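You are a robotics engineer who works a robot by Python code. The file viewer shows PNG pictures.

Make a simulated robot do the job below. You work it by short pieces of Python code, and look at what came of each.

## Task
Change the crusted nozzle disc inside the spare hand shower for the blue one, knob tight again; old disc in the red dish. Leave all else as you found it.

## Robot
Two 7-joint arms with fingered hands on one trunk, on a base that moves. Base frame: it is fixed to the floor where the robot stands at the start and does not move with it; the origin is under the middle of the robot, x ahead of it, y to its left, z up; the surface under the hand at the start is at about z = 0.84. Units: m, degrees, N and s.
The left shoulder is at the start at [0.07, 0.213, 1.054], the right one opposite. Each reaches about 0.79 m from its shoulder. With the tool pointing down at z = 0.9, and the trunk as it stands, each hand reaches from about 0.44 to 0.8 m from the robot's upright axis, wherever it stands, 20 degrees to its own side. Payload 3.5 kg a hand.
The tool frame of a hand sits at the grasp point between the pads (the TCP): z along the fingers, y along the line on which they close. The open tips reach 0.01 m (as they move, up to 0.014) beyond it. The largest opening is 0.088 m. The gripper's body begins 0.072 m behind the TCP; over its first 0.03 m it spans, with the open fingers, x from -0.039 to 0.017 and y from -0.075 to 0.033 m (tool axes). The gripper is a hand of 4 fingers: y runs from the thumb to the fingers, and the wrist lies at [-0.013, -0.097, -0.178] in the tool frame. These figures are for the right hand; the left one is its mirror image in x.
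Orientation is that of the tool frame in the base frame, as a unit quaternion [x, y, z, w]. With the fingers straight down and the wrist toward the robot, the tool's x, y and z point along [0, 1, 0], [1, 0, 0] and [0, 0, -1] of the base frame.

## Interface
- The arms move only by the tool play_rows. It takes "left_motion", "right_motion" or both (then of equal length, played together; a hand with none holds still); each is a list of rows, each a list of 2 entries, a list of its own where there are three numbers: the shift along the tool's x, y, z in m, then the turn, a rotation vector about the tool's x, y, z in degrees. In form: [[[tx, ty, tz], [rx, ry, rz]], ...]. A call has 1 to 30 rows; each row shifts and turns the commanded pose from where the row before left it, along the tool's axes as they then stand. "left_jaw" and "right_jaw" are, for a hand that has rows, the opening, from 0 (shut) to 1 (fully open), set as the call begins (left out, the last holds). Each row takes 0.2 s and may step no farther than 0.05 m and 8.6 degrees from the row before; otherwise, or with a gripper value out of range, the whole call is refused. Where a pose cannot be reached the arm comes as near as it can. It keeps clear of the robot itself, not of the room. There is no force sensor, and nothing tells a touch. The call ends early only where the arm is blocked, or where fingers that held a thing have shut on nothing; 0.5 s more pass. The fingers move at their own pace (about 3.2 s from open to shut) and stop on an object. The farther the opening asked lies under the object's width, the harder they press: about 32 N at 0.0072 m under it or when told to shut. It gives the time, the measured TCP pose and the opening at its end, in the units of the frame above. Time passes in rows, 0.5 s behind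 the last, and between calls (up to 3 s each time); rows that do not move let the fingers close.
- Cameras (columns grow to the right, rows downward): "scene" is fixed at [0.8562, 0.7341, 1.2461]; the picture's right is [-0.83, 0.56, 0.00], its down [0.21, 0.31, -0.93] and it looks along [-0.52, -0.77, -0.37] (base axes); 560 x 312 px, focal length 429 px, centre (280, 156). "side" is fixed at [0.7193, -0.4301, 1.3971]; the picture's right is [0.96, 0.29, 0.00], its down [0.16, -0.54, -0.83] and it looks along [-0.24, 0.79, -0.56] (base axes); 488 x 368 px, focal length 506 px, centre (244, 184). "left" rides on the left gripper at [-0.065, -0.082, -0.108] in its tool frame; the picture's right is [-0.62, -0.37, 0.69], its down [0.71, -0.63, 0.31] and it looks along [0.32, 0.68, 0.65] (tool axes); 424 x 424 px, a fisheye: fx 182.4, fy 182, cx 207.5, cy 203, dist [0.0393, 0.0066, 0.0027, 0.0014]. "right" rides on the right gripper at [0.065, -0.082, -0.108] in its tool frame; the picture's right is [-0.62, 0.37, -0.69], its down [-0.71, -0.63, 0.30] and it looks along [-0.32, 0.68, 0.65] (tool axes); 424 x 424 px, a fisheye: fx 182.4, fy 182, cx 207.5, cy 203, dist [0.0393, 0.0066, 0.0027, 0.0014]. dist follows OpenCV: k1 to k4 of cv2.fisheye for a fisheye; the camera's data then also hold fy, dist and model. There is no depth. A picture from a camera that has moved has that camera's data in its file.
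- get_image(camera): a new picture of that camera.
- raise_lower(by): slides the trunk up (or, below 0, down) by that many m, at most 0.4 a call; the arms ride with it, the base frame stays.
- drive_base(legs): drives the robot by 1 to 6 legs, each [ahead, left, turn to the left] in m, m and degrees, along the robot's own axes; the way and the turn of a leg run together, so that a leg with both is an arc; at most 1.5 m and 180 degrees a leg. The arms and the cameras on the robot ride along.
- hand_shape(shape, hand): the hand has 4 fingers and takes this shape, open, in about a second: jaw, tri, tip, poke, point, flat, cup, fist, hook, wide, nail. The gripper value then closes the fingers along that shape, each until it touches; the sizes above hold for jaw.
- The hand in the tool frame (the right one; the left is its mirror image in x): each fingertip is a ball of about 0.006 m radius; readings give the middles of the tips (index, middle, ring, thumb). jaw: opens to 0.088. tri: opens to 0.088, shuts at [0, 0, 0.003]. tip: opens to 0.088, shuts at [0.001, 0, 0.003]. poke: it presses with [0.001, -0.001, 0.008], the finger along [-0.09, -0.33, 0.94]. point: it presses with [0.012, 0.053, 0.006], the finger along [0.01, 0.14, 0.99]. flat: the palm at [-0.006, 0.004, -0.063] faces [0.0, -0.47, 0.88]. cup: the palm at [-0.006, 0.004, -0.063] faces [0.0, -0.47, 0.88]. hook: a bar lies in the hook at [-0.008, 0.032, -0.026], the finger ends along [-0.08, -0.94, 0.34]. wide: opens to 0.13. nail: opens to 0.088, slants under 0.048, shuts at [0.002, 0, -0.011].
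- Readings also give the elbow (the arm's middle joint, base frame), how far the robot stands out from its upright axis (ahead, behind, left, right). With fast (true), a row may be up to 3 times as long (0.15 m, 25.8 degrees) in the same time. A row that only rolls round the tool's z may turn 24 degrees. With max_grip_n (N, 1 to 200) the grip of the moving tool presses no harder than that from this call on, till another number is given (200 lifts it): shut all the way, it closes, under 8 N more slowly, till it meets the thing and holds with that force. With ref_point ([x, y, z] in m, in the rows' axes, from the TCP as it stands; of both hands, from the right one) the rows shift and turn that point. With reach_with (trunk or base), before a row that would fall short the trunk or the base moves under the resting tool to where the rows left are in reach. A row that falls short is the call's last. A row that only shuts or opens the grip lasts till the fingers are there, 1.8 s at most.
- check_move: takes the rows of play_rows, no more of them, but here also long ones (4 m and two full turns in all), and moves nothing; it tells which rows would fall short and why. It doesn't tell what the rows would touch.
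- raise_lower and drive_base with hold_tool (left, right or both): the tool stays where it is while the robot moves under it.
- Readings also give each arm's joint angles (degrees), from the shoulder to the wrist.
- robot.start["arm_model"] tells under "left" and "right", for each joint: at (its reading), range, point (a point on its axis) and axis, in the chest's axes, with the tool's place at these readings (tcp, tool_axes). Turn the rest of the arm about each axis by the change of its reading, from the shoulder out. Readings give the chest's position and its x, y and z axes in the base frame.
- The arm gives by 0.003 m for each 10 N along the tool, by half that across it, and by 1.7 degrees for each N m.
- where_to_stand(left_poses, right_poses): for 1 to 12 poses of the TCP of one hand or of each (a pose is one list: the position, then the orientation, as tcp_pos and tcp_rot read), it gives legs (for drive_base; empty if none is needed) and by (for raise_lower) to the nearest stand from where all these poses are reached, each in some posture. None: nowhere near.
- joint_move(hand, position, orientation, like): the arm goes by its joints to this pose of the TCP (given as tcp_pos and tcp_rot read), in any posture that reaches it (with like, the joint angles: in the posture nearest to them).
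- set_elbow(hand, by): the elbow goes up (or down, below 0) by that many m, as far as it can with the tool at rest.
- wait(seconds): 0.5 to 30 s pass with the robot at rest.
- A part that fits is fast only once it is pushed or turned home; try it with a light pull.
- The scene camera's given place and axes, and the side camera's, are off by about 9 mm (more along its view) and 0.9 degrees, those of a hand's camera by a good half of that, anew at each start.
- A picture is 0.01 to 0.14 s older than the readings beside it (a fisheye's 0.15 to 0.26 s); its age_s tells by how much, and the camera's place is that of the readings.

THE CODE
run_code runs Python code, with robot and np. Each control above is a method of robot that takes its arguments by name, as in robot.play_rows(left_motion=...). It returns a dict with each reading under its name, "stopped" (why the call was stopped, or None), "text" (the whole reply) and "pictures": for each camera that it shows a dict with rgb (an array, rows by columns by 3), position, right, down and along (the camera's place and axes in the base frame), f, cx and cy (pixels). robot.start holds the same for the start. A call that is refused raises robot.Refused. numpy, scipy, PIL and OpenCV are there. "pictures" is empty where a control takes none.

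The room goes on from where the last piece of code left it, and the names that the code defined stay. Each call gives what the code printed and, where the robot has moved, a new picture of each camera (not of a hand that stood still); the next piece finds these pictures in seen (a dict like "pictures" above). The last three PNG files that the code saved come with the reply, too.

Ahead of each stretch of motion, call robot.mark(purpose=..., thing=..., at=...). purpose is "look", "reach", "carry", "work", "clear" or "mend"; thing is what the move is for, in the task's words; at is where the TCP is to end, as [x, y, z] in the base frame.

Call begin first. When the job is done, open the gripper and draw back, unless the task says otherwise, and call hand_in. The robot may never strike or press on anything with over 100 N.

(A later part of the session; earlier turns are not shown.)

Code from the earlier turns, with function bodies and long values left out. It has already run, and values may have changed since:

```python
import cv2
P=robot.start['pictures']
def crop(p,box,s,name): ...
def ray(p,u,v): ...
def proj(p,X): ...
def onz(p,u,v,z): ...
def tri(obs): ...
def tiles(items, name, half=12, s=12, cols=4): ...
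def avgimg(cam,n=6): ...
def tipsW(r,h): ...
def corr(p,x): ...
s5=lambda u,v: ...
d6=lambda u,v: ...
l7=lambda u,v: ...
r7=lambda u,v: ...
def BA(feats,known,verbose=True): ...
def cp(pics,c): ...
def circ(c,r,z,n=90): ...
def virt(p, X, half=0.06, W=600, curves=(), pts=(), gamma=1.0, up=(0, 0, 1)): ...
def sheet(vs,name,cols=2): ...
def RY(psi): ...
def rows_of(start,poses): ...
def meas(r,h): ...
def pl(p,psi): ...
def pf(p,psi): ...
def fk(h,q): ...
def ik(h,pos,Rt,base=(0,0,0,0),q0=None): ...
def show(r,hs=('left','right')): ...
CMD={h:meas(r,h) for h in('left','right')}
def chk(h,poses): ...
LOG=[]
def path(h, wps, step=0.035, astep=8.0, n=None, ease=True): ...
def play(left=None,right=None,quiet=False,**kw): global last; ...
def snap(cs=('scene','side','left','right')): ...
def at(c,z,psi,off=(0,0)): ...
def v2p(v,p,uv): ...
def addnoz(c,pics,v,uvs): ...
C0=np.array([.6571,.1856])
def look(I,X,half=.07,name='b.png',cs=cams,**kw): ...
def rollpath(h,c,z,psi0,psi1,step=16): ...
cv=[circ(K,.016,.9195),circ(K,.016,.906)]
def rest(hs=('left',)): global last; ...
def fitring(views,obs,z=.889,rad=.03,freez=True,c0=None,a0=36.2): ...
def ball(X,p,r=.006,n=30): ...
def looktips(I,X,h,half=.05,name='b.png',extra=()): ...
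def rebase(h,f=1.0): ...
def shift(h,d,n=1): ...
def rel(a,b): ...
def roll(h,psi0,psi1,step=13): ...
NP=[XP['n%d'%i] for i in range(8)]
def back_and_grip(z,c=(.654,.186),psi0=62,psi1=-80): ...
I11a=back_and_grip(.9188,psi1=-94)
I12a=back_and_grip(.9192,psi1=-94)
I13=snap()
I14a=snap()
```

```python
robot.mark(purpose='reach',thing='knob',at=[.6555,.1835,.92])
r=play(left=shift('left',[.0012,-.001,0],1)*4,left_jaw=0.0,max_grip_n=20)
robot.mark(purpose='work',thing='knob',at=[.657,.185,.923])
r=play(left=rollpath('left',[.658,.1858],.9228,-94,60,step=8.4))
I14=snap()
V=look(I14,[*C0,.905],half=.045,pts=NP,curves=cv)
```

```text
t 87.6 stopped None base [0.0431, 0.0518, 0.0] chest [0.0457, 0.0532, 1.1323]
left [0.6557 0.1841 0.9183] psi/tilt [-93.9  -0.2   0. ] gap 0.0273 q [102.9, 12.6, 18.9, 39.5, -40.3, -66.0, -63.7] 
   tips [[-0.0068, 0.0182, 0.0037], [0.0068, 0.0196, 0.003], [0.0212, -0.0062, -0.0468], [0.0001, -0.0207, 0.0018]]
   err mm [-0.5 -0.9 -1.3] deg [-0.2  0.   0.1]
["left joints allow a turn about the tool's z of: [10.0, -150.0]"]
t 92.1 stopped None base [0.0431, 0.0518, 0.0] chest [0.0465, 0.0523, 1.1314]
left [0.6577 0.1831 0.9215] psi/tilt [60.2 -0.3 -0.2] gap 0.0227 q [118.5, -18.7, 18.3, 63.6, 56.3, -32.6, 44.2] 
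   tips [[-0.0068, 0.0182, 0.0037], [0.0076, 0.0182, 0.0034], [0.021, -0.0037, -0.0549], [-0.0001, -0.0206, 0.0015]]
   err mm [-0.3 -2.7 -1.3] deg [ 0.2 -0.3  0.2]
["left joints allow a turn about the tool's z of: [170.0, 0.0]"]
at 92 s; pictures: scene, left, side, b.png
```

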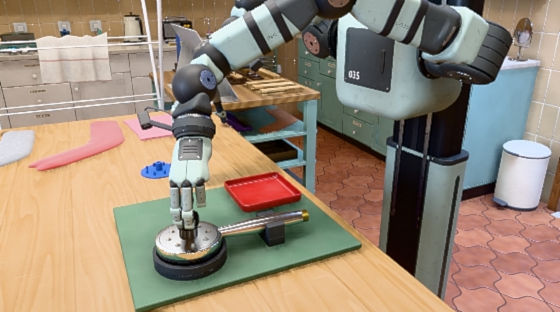

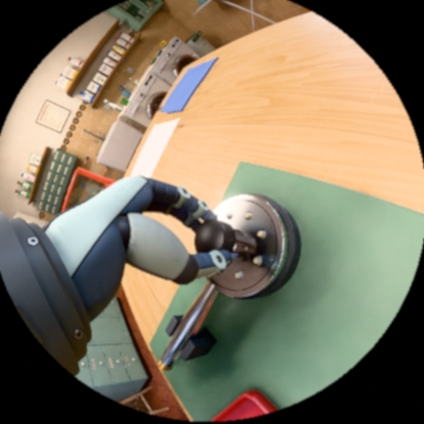

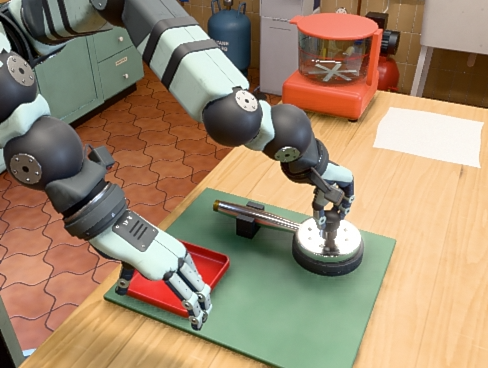

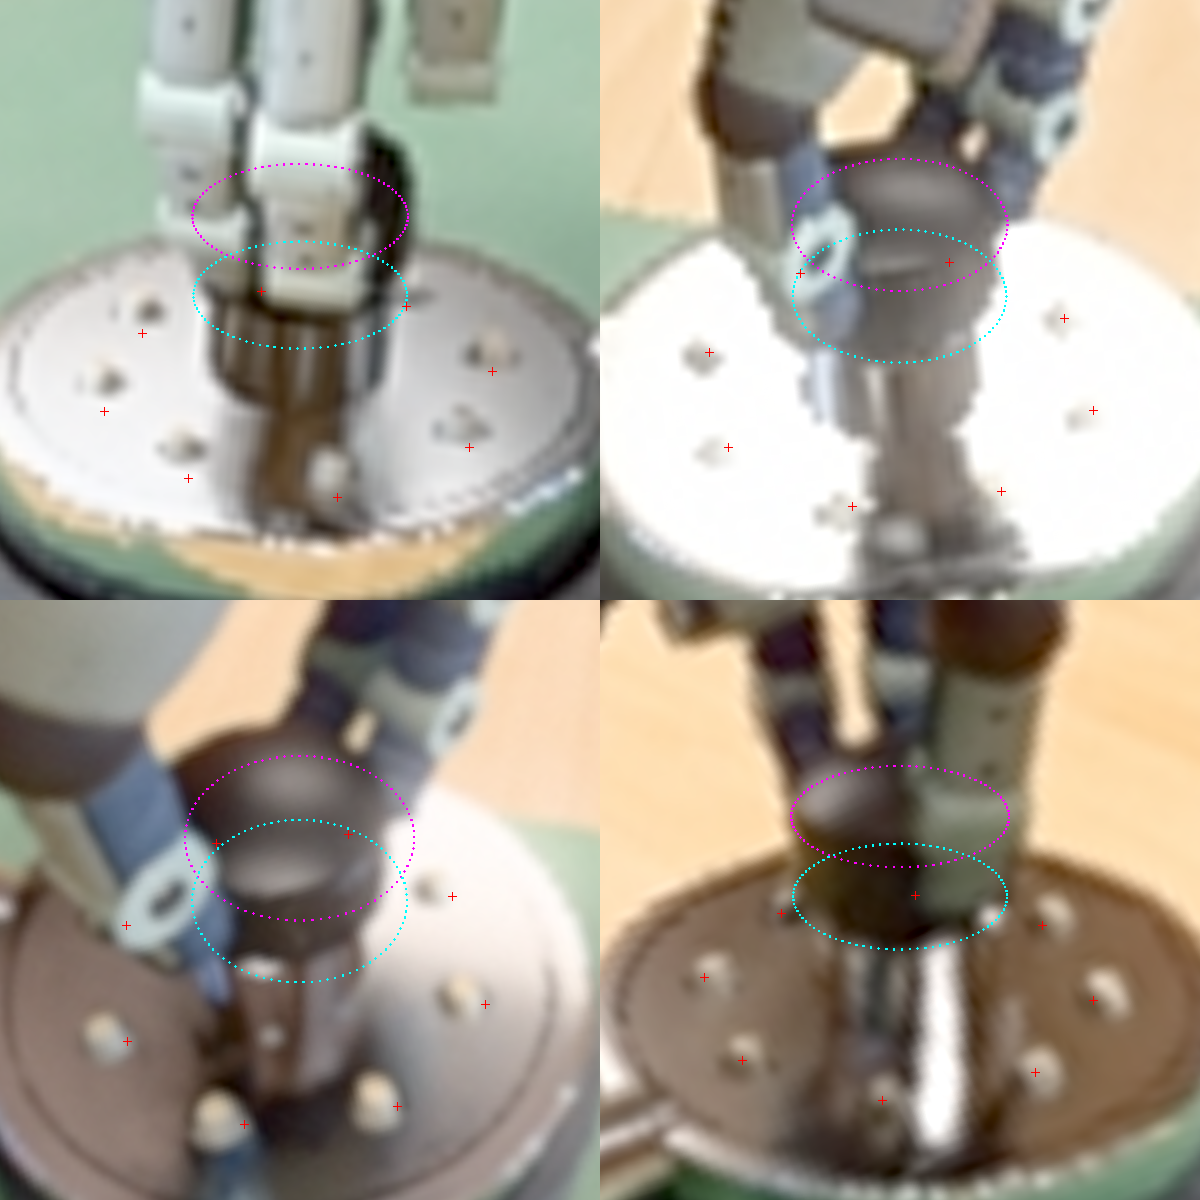

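```python
def cycle_out(z,c,lift=.003,psi0=60,psi1=-94,psi2=60):
    robot.mark(purpose='reach',thing='knob',at=[c[0],c[1],z])
    play(left=path('left',[at([c[0],c[1]],z,psi0)],n=2)*1+[at(c,z,psi0)],left_jaw=.46,quiet=True)
    play(left=roll('left',psi0,psi1),quiet=True)
    I=snap()
    play(left=[CMD['left']],left_jaw=0.0)
    robot.mark(purpose='work',thing='knob',at=[c[0],c[1],z+lift])
    play(left=rollpath('left',[c[0]+.001,c[1]+.0012],z+lift,psi1,psi2,step=8.4))
    return I,snap()
robot.mark(purpose='work',thing='knob',at=[.657,.185,.92])
play(left=[at([.6575,.1868],.9205,60)],quiet=True)
I15a,I15=cycle_out(.9203,(.657,.186))
V=look(I15,[*C0,.905],half=.045,pts=NP,curves=cv)
```

```text
["left joints allow a turn about the tool's z of: [170.0, 0.0]"]
["left joints allow a turn about the tool's z of: [170.0, 0.0]"]
["left joints allow a turn about the tool's z of: [10.0, -150.0]"]
t 100.0 stopped None base [0.0431, 0.0518, 0.0] chest [0.0458, 0.0531, 1.1321]
left [0.6563 0.1845 0.9202] psi/tilt [-93.8  -0.   -0.1] gap 0.023 q [103.3, 12.8, 19.6, 40.0, -38.2, -66.4, -65.3] 
   tips [[-0.0064, 0.0169, 0.0031], [0.0066, 0.0178, 0.003], [0.021, -0.0061, -0.0506], [0.0001, -0.0186, 0.0016]]
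   err mm [-0.7 -1.5 -0.1] deg [0.  0.1 0.2]
["left joints allow a turn about the tool's z of: [10.0, -150.0]"]
t 104.5 stopped None base [0.0431, 0.0518, 0.0] chest [0.0471, 0.0522, 1.132]
left [0.6564 0.1847 0.9231] psi/tilt [60.1 -0.  -0.1] gap 0.0212 q [119.2, -18.9, 17.1, 64.5, 54.6, -33.2, 45.1] 
   tips [[-0.0064, 0.0169, 0.0031], [0.008, 0.0176, 0.0036], [0.0213, -0.0036, -0.0547], [-0.0012, -0.0189, 0.0023]]
   err mm [-1.6 -2.5 -0.2] deg [-0.  -0.1  0.1]
["left joints allow a turn about the tool's z of: [170.0, 0.0]"]
at 105 s; pictures: scene, side, b.png
```

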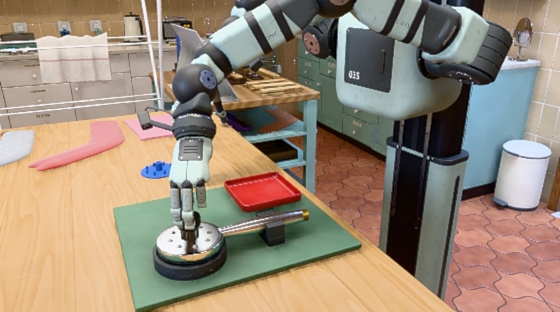

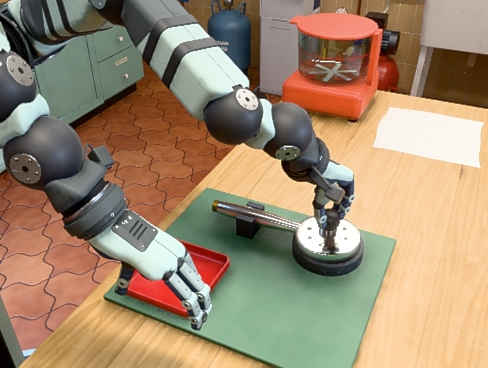

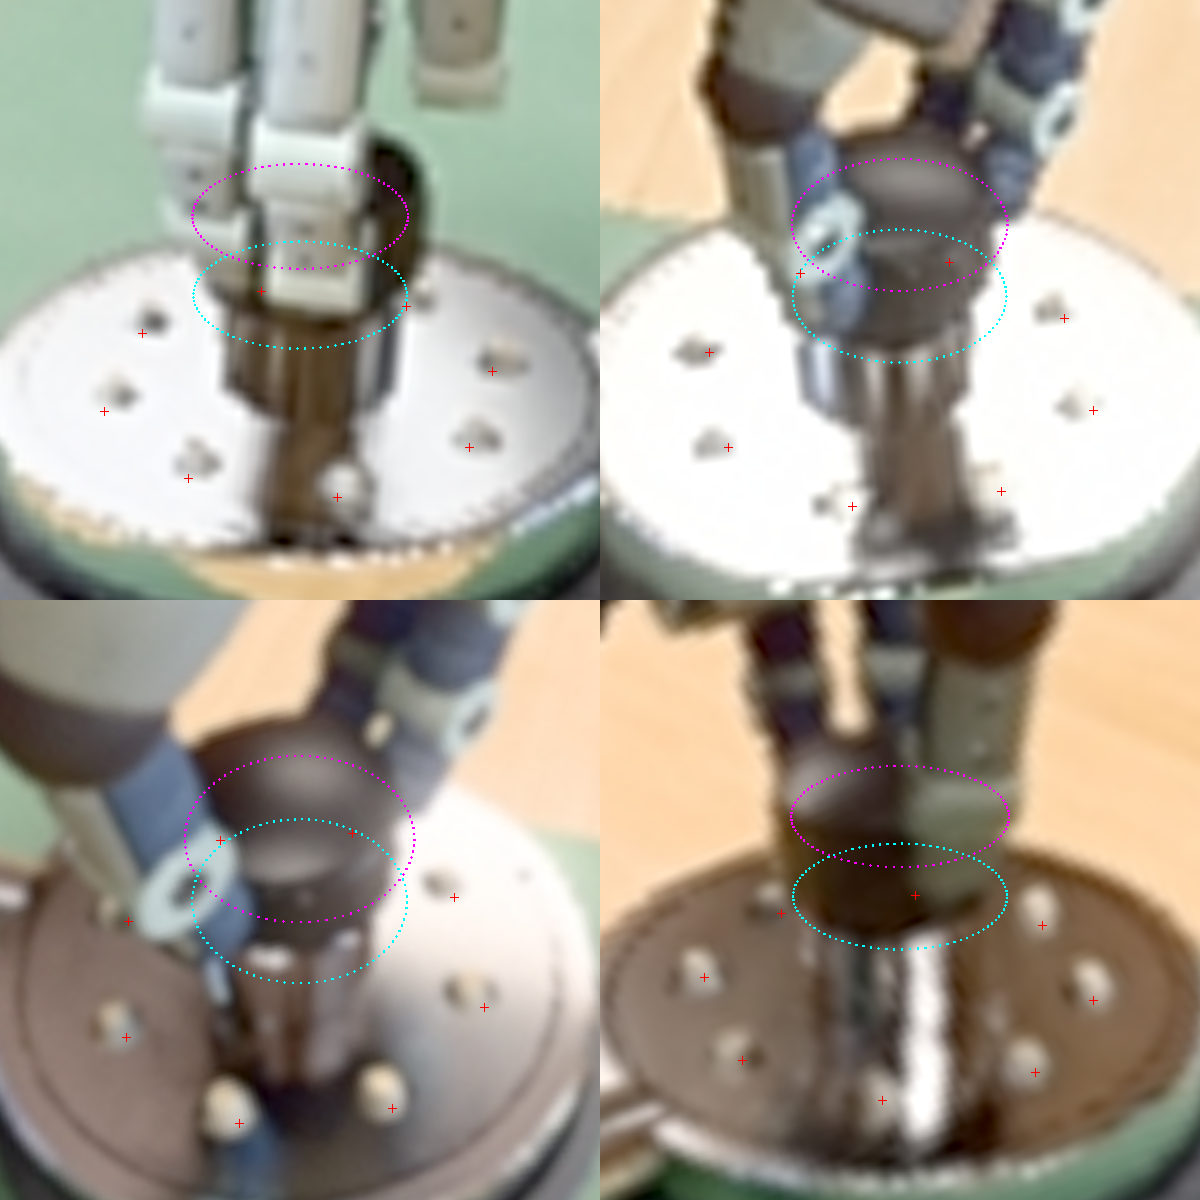

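```python
vv=[]
for c in('scene','side','left'):
    for I in (I11a,I12a,I14a,I15a):
        cc=(.655,.185)
        vv.append(virt(cp(I,c),[*cc,.905],.036,W=350,gamma=.5,curves=[circ(cc,.016,.9195,40),circ(cc,.016,.906,40)]))
sheet(vv,'a.png',cols=4)
```

```text
at 105 s; pictures: a.png
```

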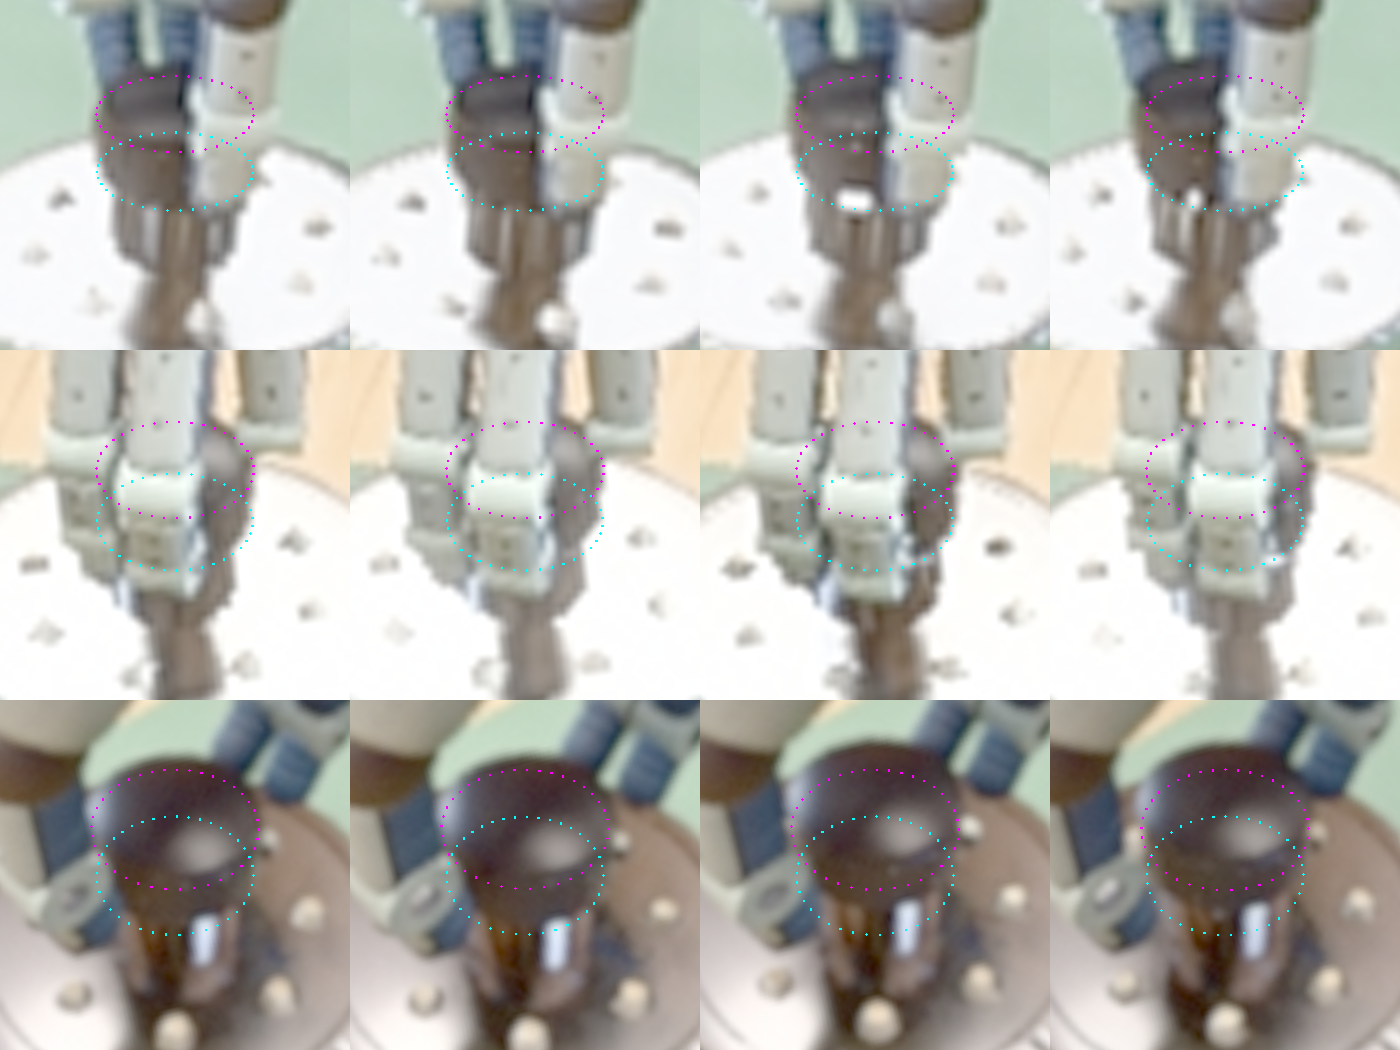

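```python
def play(left=None,right=None,quiet=False,**kw):
    global last
    for h,ps in(('left',left),('right',right)):
        if ps: kw[h+'_motion']=rows_of(CMD[h],ps)
    r=robot.play_rows(**kw)
    hs=[]
    for h,ps in(('left',left),('right',right)):
        if ps: CMD[h]=ps[-1]; hs.append(h)
    last=r
    if not quiet or r['stopped']:
        show(r,hs)
        for h in hs:
            m=meas(r,h); print('   err mm',np.round((m[0]-CMD[h][0])*1000,1),'deg',np.round((m[1]*CMD[h][1].inv()).as_rotvec(degrees=True),1))
    ex=[l for l in r['text'].split('\n') if not l.startswith(('t:','left_','right_','trunk tr','robot x','stands','chest')) and 'allow a turn' not in l]
    if ex: print(ex)
    return r
I16a,I16=cycle_out(.9207,(.6567,.1863),lift=.0035)
V=look(I16,[*C0,.905],half=.045,pts=NP,curves=cv)
```

```text
t 111.7 stopped None base [0.0431, 0.0518, 0.0] chest [0.0464, 0.0539, 1.1316]
left [0.6564 0.187  0.9227] psi/tilt [-93.7   0.1   0.2] gap 0.0238 q [103.5, 12.8, 18.8, 39.8, -39.6, -66.2, -64.1] 
   tips [[-0.0081, 0.0192, 0.0038], [0.0068, 0.0171, 0.0035], [0.0207, -0.0053, -0.0544], [-0.0005, -0.0181, 0.002]]
   err mm [-0.3  0.7  2. ] deg [ 0.1 -0.2  0.3]
t 116.1 stopped None base [0.0431, 0.0518, 0.0] chest [0.0446, 0.0517, 1.1322]
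left [0.655  0.1853 0.9254] psi/tilt [60.3  0.3 -0.2] gap 0.0228 q [120.0, -19.1, 15.9, 65.3, 52.8, -34.2, 46.4] 
   tips [[-0.0081, 0.0192, 0.0038], [0.0068, 0.0171, 0.0035], [0.0214, -0.0037, -0.0565], [-0.0024, -0.019, 0.0025]]
   err mm [-2.7 -2.2  1.2] deg [-0.4 -0.   0.3]
at 116 s; pictures: scene, side, b.png
```

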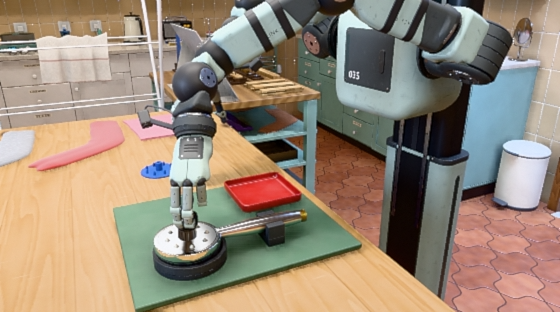

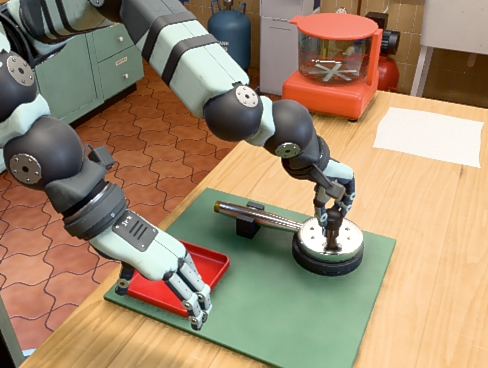

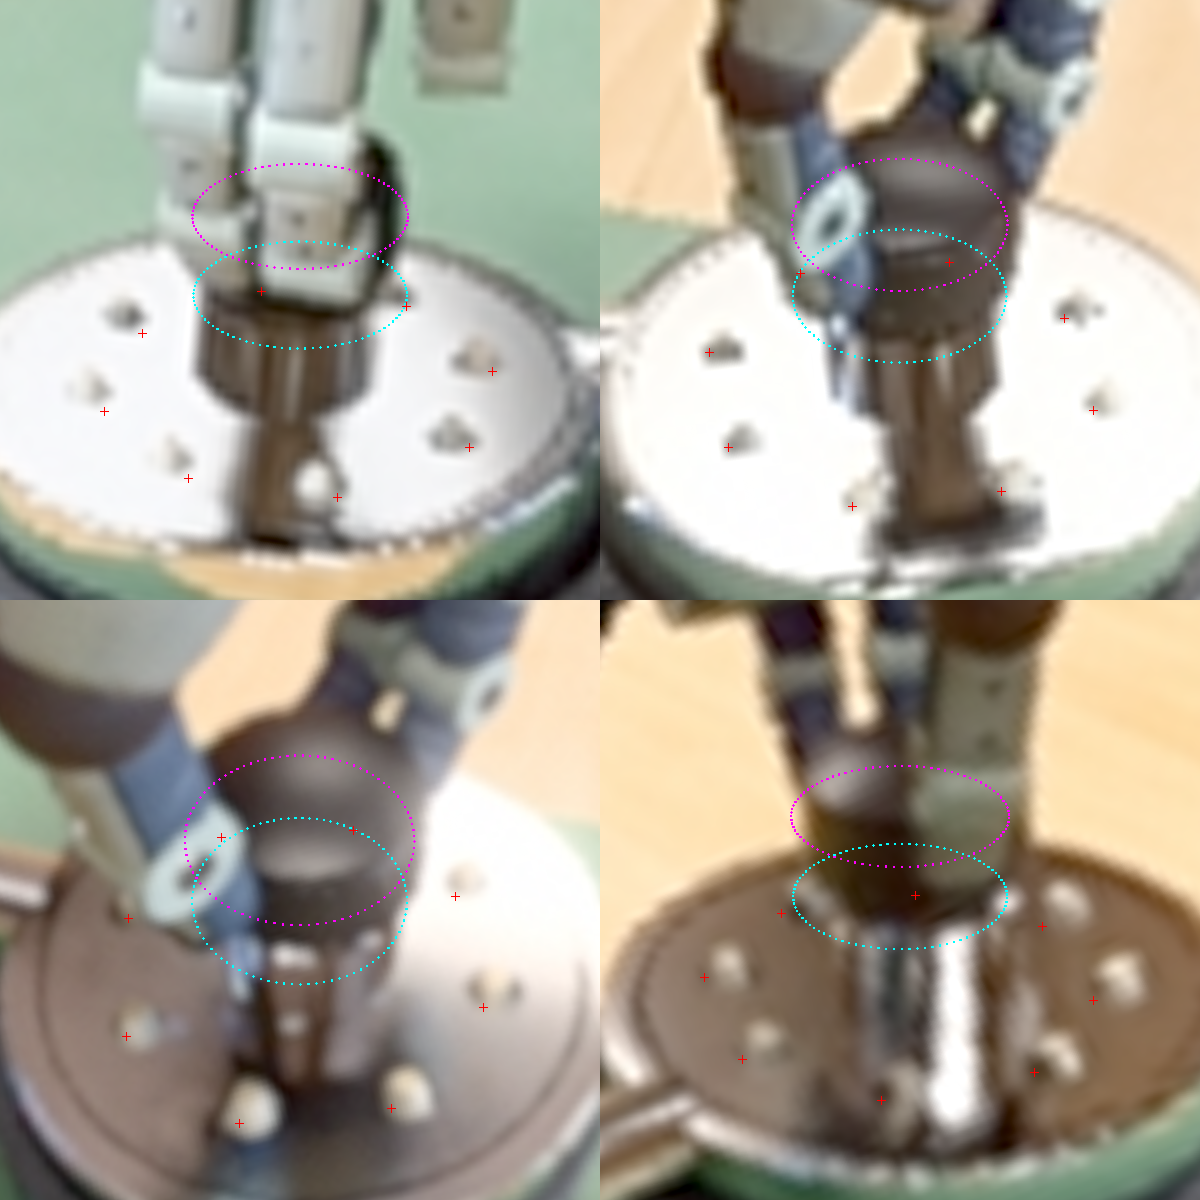

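```python
I17a,I17=cycle_out(.9207,(.6587,.1863),lift=.0035)
V=look(I17,[*C0,.905],half=.045,pts=NP,curves=cv)
```

```text
t 122.3 stopped None base [0.0431, 0.0518, 0.0] chest [0.0463, 0.0533, 1.1321]
left [0.6574 0.1851 0.9215] psi/tilt [-93.8   0.2  -0.1] gap 0.0241 q [102.1, 12.4, 19.6, 37.3, -40.5, -67.5, -63.0] 
   tips [[-0.008, 0.0172, 0.0021], [0.0077, 0.0198, 0.003], [0.0211, -0.0064, -0.0501], [0.0001, -0.019, 0.0024]]
   err mm [-1.3 -1.2  0.8] deg [0.2 0.1 0.2]
t 126.8 stopped None base [0.0431, 0.0518, 0.0] chest [0.0469, 0.0526, 1.1334]
left [0.6581 0.1859 0.9272] psi/tilt [60.3 -0.  -0.1] gap 0.0222 q [119.1, -19.3, 15.9, 63.3, 53.9, -34.7, 45.1] 
   tips [[-0.0069, 0.0171, 0.0026], [0.0069, 0.0192, 0.0034], [0.0205, -0.003, -0.0552], [-0.0013, -0.0189, 0.0018]]
   err mm [-1.6 -1.6  3. ] deg [-0.  -0.1  0.3]
at 127 s; pictures: scene, side, b.png
```

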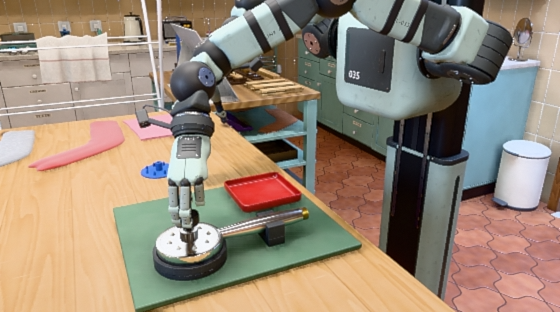

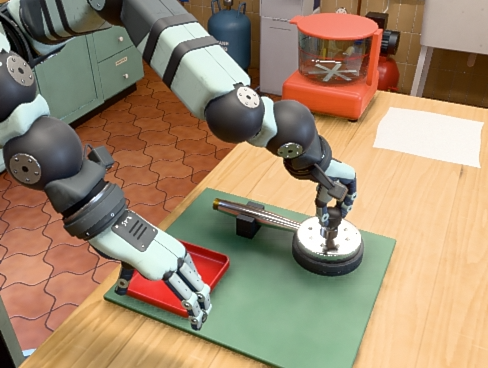

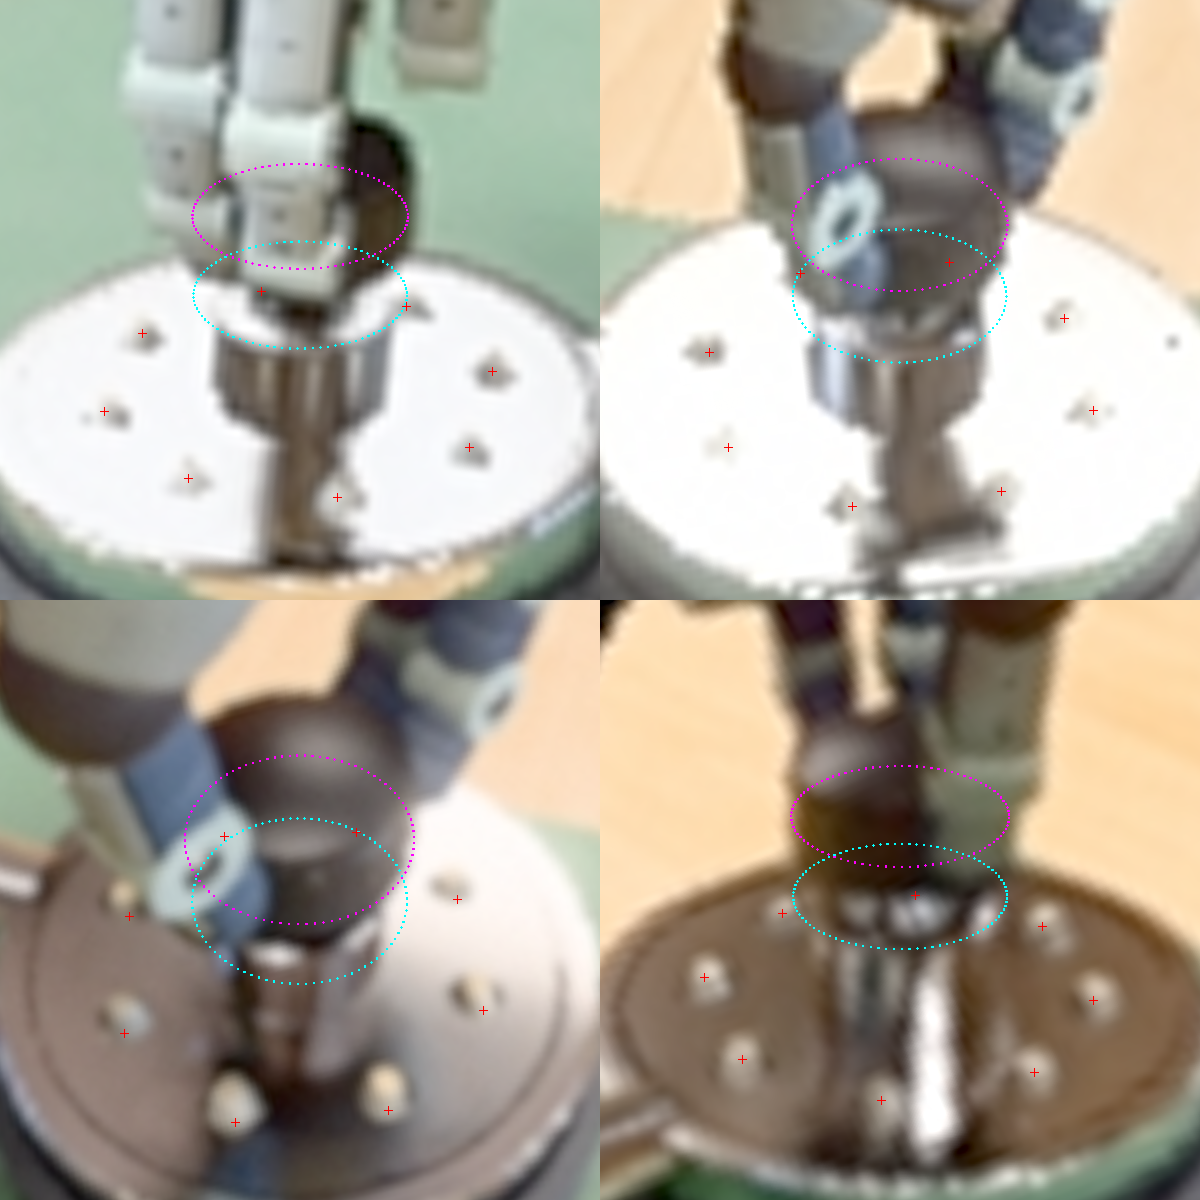

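```python
robot.mark(purpose='carry',thing='knob',at=[.658,.186,.947])
r=play(left=shift('left',[0,0,.02],4))
I18=snap()
V=look(I18,[*C0,.915],half=.045,pts=NP)
```

```text
t 128.7 stopped None base [0.0431, 0.0518, 0.0] chest [0.0468, 0.0526, 1.1334]
left [0.6596 0.187  0.9459] psi/tilt [60.3 -0.  -0.1] gap 0.022 q [121.5, -19.2, 15.9, 63.7, 54.3, -36.4, 43.7] 
   tips [[-0.0069, 0.0171, 0.0026], [0.0069, 0.0192, 0.0034], [0.0205, -0.003, -0.0552], [0.0002, -0.0192, 0.0014]]
   err mm [-0.1 -0.5  1.7] deg [-0.  -0.1  0.3]
at 129 s; pictures: scene, left, side, b.png
```

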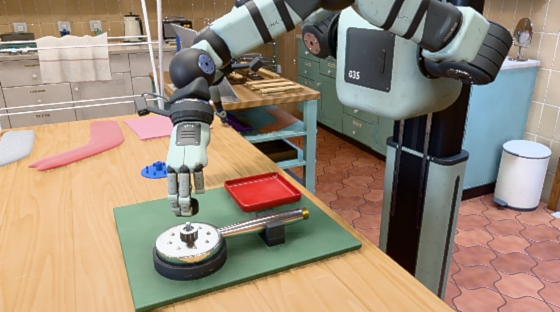

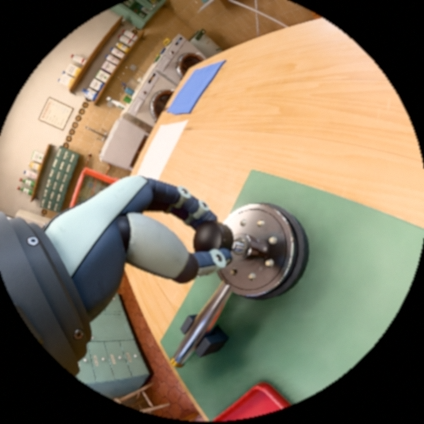

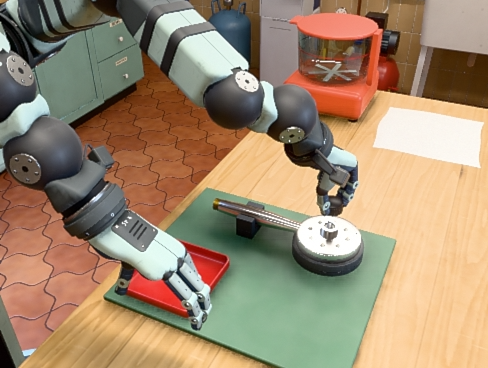

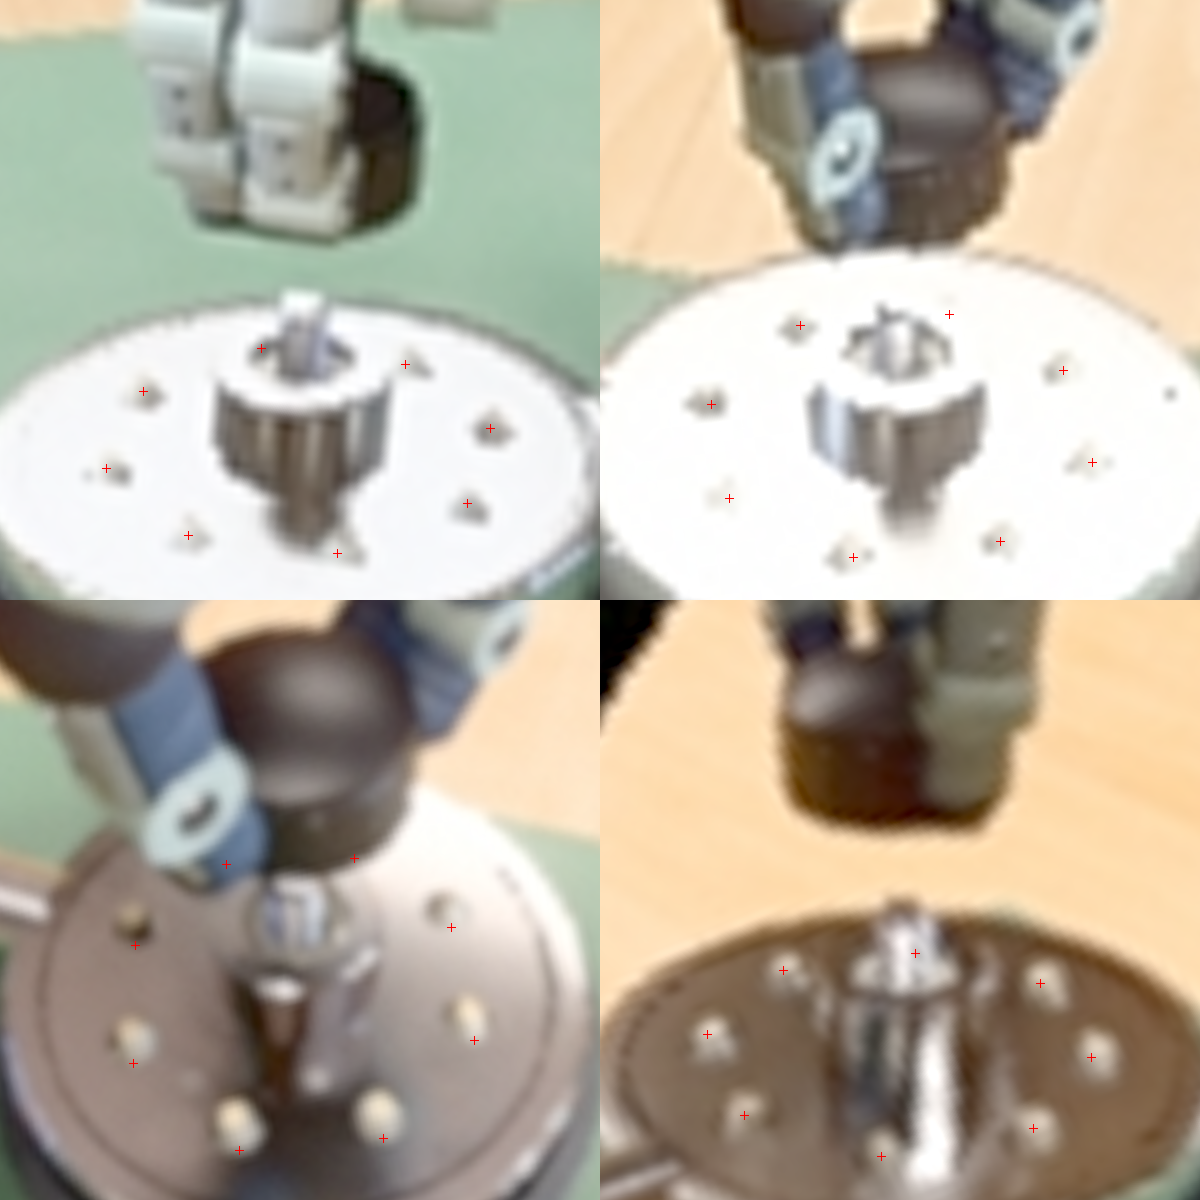

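```python
robot.mark(purpose='carry',thing='knob',at=[.63,.335,.853])
ps=path('left',[([.642,.28,.93],RY(42)),([.63,.335,.875],RY(30)),([.63,.335,.857],RY(30))],step=.025)
print(len(ps),chk('left',ps))
r=play(left=ps)
I19=snap()
V=look(I19,[.63,.335,.85],half=.045,curves=[circ((.629,.334),.016,.843)])
```

```text
9 every row is in reach
t 131.6 stopped None base [0.0431, 0.0518, 0.0] chest [0.0453, 0.0537, 1.1313]
left [0.6274 0.3349 0.8588] psi/tilt [30.7  0.2  0. ] gap 0.0215 q [124.8, 9.0, 8.8, 95.5, 26.9, 6.0, 18.7] 
   tips [[-0.0082, 0.0157, 0.0028], [0.0069, 0.0192, 0.0034], [0.0205, -0.003, -0.0552], [0.0002, -0.0192, 0.0014]]
   err mm [-2.6 -0.1  1.8] deg [-0.   0.2  0.7]
at 132 s; pictures: scene, left, side, b.png
```

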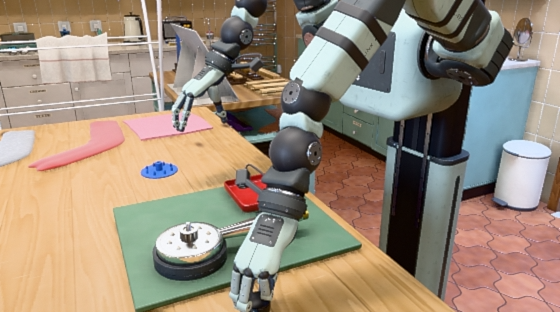

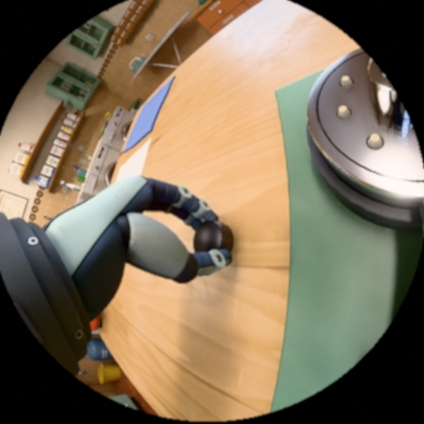

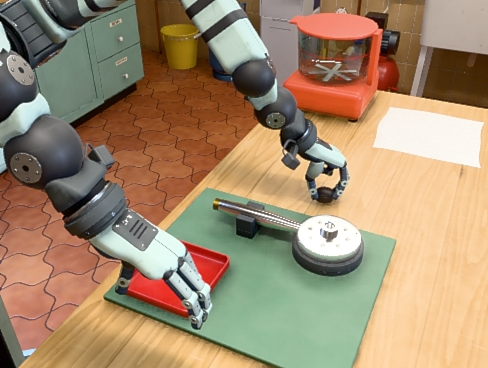

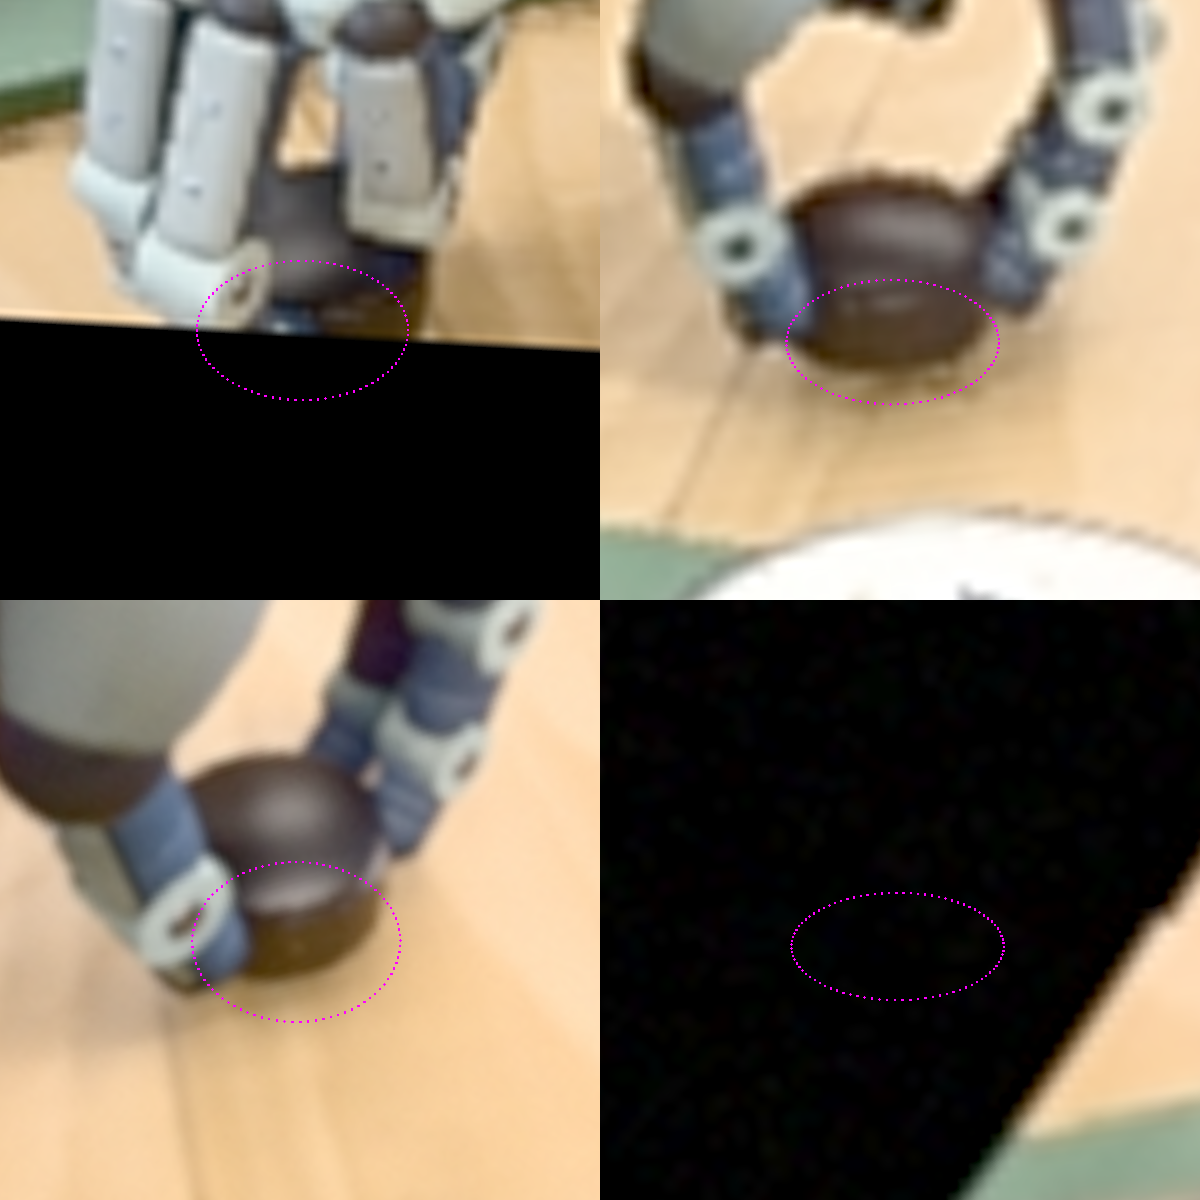

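```python
from scipy.ndimage import gaussian_filter
def ortho(p,x0,x1,y0,y1,z,res=.0007):
    xs=np.arange(x0,x1,res); ys=np.arange(y1,y0,-res); X,Y=np.meshgrid(xs,ys)
    m=(proj(p,np.stack([X.ravel(),Y.ravel(),np.full(X.size,z)],1))-.5).astype(np.float32).reshape(*X.shape,2)
    return cv2.remap(np.asarray(p['rgb']).astype(np.float32),m[...,0],m[...,1],cv2.INTER_CUBIC)
def sweep(p,q,box):
    o=[]
    for z in np.arange(.834,.851,.001):
        ab=[]
        for w in(p,q):
            g=ortho(w,*box,z).mean(2); g=gaussian_filter(g,1.5)-gaussian_filter(g,8); ab.append((g-g.mean())/g.std())
        o.append((round(z,3),round(float((ab[0]*ab[1]).mean()),2)))
    return [(float(a),b) for a,b in o]
print(sweep(cp(I19,'left'),cp(P,'scene'),(.48,.58,.31,.38)))
print(sweep(cp(P,'side'),cp(P,'scene'),(.46,.58,.32,.38)))
print(sweep(cp(P,'right'),cp(P,'scene'),(.40,.50,-.3,-.06)))
print(sweep(cp(P,'right'),cp(I14a,'left'),(.40,.50,-.3,-.06)))
```

```text
[(0.834, 0.13), (0.835, 0.15), (0.836, 0.16), (0.837, 0.17), (0.838, 0.16), (0.839, 0.18), (0.84, 0.21), (0.841, 0.24), (0.842, 0.26), (0.843, 0.26), (0.844, 0.26), (0.845, 0.24), (0.846, 0.23), (0.847, 0.21), (0.848, 0.19), (0.849, 0.21), (0.85, 0.27), (0.851, 0.34)]
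[(0.834, 0.15), (0.835, 0.18), (0.836, 0.2), (0.837, 0.22), (0.838, 0.24), (0.839, 0.26), (0.84, 0.26), (0.841, 0.24), (0.842, 0.22), (0.843, 0.22), (0.844, 0.22), (0.845, 0.22), (0.846, 0.2), (0.847, 0.19), (0.848, 0.19), (0.849, 0.22), (0.85, 0.28), (0.851, 0.32)]
[(0.834, -0.1), (0.835, -0.07), (0.836, -0.03), (0.837, 0.03), (0.838, 0.1), (0.839, 0.17), (0.84, 0.23), (0.841, 0.25), (0.842, 0.22), (0.843, 0.14), (0.844, 0.05), (0.845, -0.04), (0.846, -0.11), (0.847, -0.13), (0.848, -0.14), (0.849, -0.12), (0.85, -0.09), (0.851, -0.07)]
[(0.834, 0.02), (0.835, 0.03), (0.836, 0.04), (0.837, 0.05), (0.838, 0.06), (0.839, 0.07), (0.84, 0.09), (0.841, 0.1), (0.842, 0.11), (0.843, 0.11), (0.844, 0.08), (0.845, 0.04), (0.846, -0.01), (0.847, -0.05), (0.848, -0.08), (0.849, -0.1), (0.85, -0.12), (0.851, -0.12)]
at 132 s; pictures: none, as the robot has not moved
```

```python
r=play(left=shift('left',[0,0,-.0075],3))
robot.mark(purpose='clear',thing='knob',at=[.63,.335,.88])
r=play(left=[CMD['left']],left_jaw=.45)
KREST=(CMD['left'][0].copy(),meas(last,'left')[0].copy())
I20=snap()
robot.mark(purpose='reach',thing='face plate of the hand shower',at=[.657,.186,.901])
ps=path('left',[([.63,.335,.882],RY(27)),([.641,.275,.93],RY(5)),([.658,.1865,.932],RY(-15))],step=.028)
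r=play(left=ps)
I21=snap()
V=look(I21,[*C0,.905],half=.055,pts=NP,curves=[circ(C0,.013,.905),circ(C0,.0035,.915,20)])
```

```text
t 132.5 stopped None base [0.0431, 0.0518, 0.0] chest [0.0453, 0.0536, 1.1314]
left [0.6286 0.3341 0.8517] psi/tilt [30.8  0.1  0.1] gap 0.0216 q [123.6, 8.8, 8.9, 94.9, 26.8, 6.6, 18.9] 
   tips [[-0.0079, 0.0171, 0.0034], [0.0081, 0.0189, 0.0031], [0.0205, -0.003, -0.0552], [-0.0035, -0.0174, 0.0019]]
   err mm [-1.4 -0.9  2.2] deg [0.1 0.1 0.8]
t 134.0 stopped None base [0.0431, 0.0518, 0.0] chest [0.0453, 0.0537, 1.1313]
left [0.6289 0.3353 0.8514] psi/tilt [30.8  0.2  0. ] gap 0.0396 q [123.5, 8.9, 8.9, 94.9, 26.8, 6.6, 19.0] 
   tips [[-0.0063, 0.0262, 0.0028], [0.0074, 0.0254, 0.0021], [0.0214, -0.0058, -0.0466], [0.0002, -0.0276, 0.0024]]
   err mm [-1.1  0.3  1.9] deg [-0.   0.2  0.8]
t 136.2 stopped None base [0.0431, 0.0518, 0.0] chest [0.0454, 0.0533, 1.1313]
left [0.657 0.186 0.932] psi/tilt [-14.6   0.2   0.3] gap 0.0396 q [132.1, 4.3, 13.2, 91.1, 5.1, -5.4, -15.3] 
   tips [[-0.0063, 0.0262, 0.0028], [0.0074, 0.0254, 0.0021], [0.0214, -0.0058, -0.0466], [0.0002, -0.0276, 0.0024]]
   err mm [-1.  -0.5  0. ] deg [0.3 0.1 0.4]
at 136 s; pictures: scene, left, side, b.png
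```

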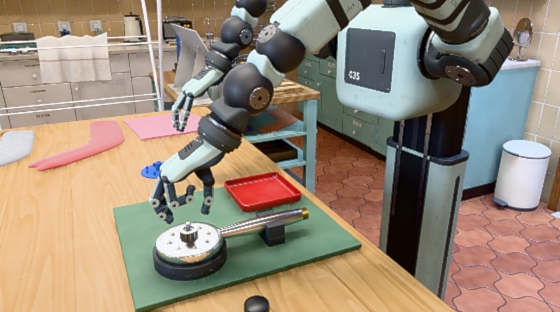

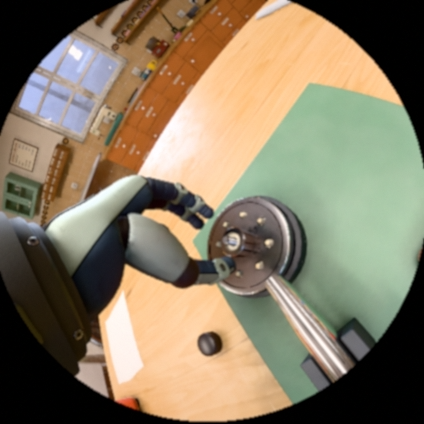

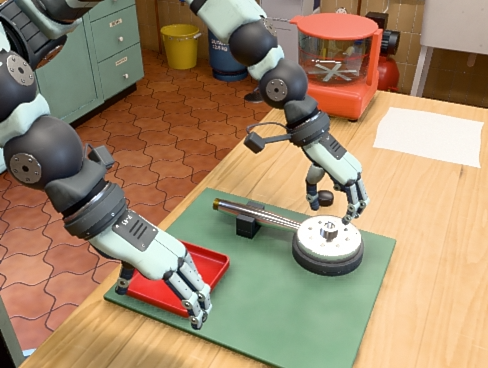

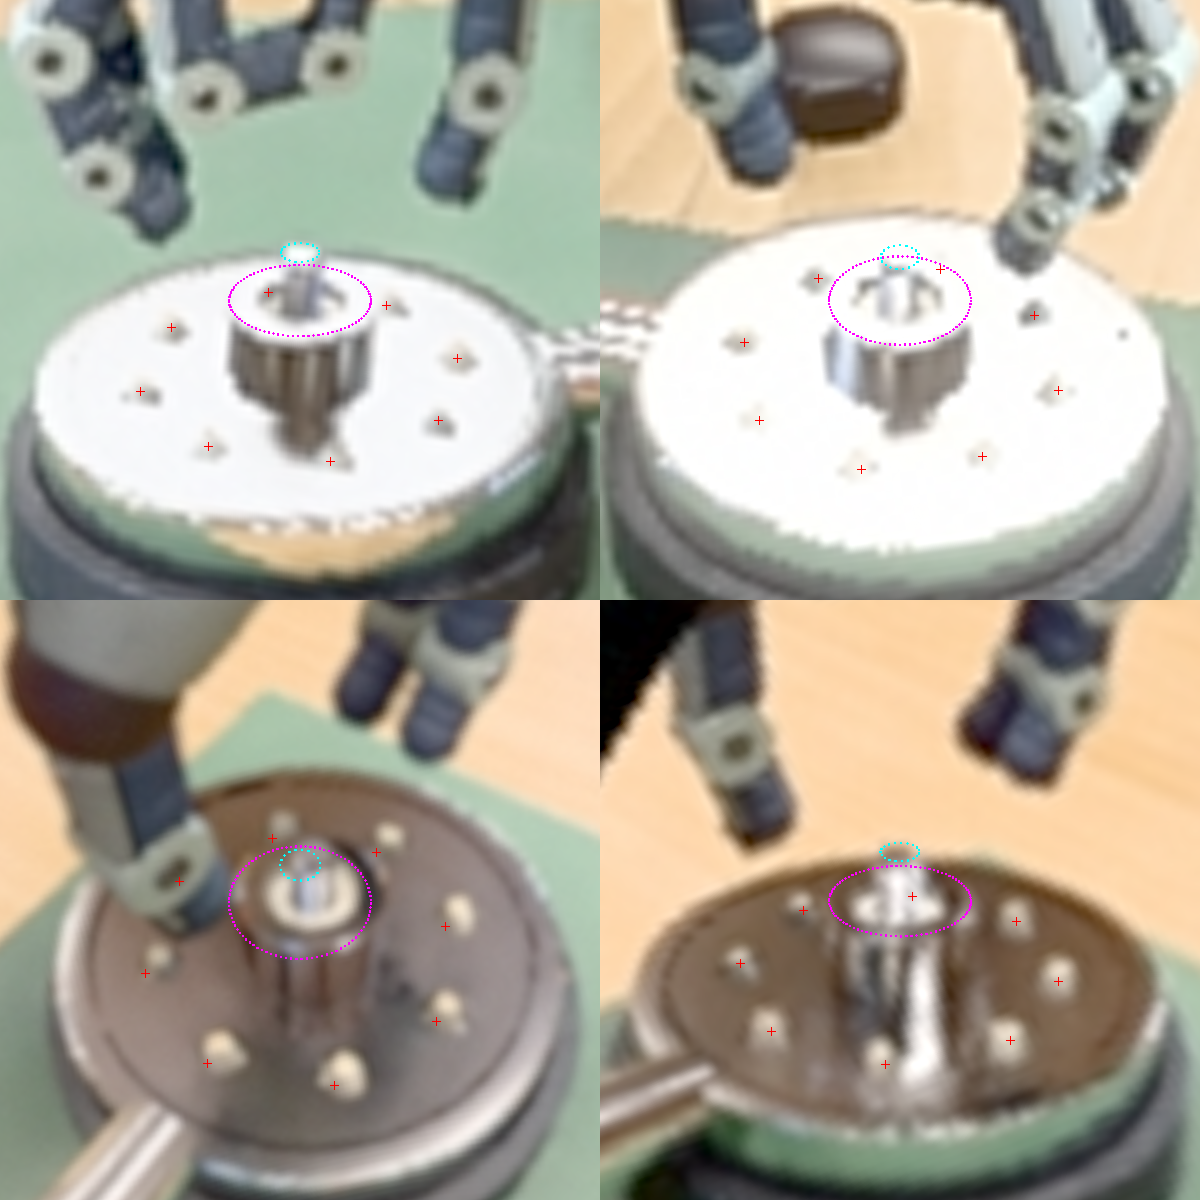

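```python
I21=snap()
V=looktips(I21,[*C0,.905],'left',half=.055,extra=[np.array(NP),circ(C0,.013,.905)])
print(I21['left']['position'],LOG[-2][1]['left']['position'],I21['left']['age_s'])
```

```text
[0.5617 0.1422 1.041 ] [0.5617 0.1422 1.041 ] 0.192
at 136 s; pictures: b.png
```

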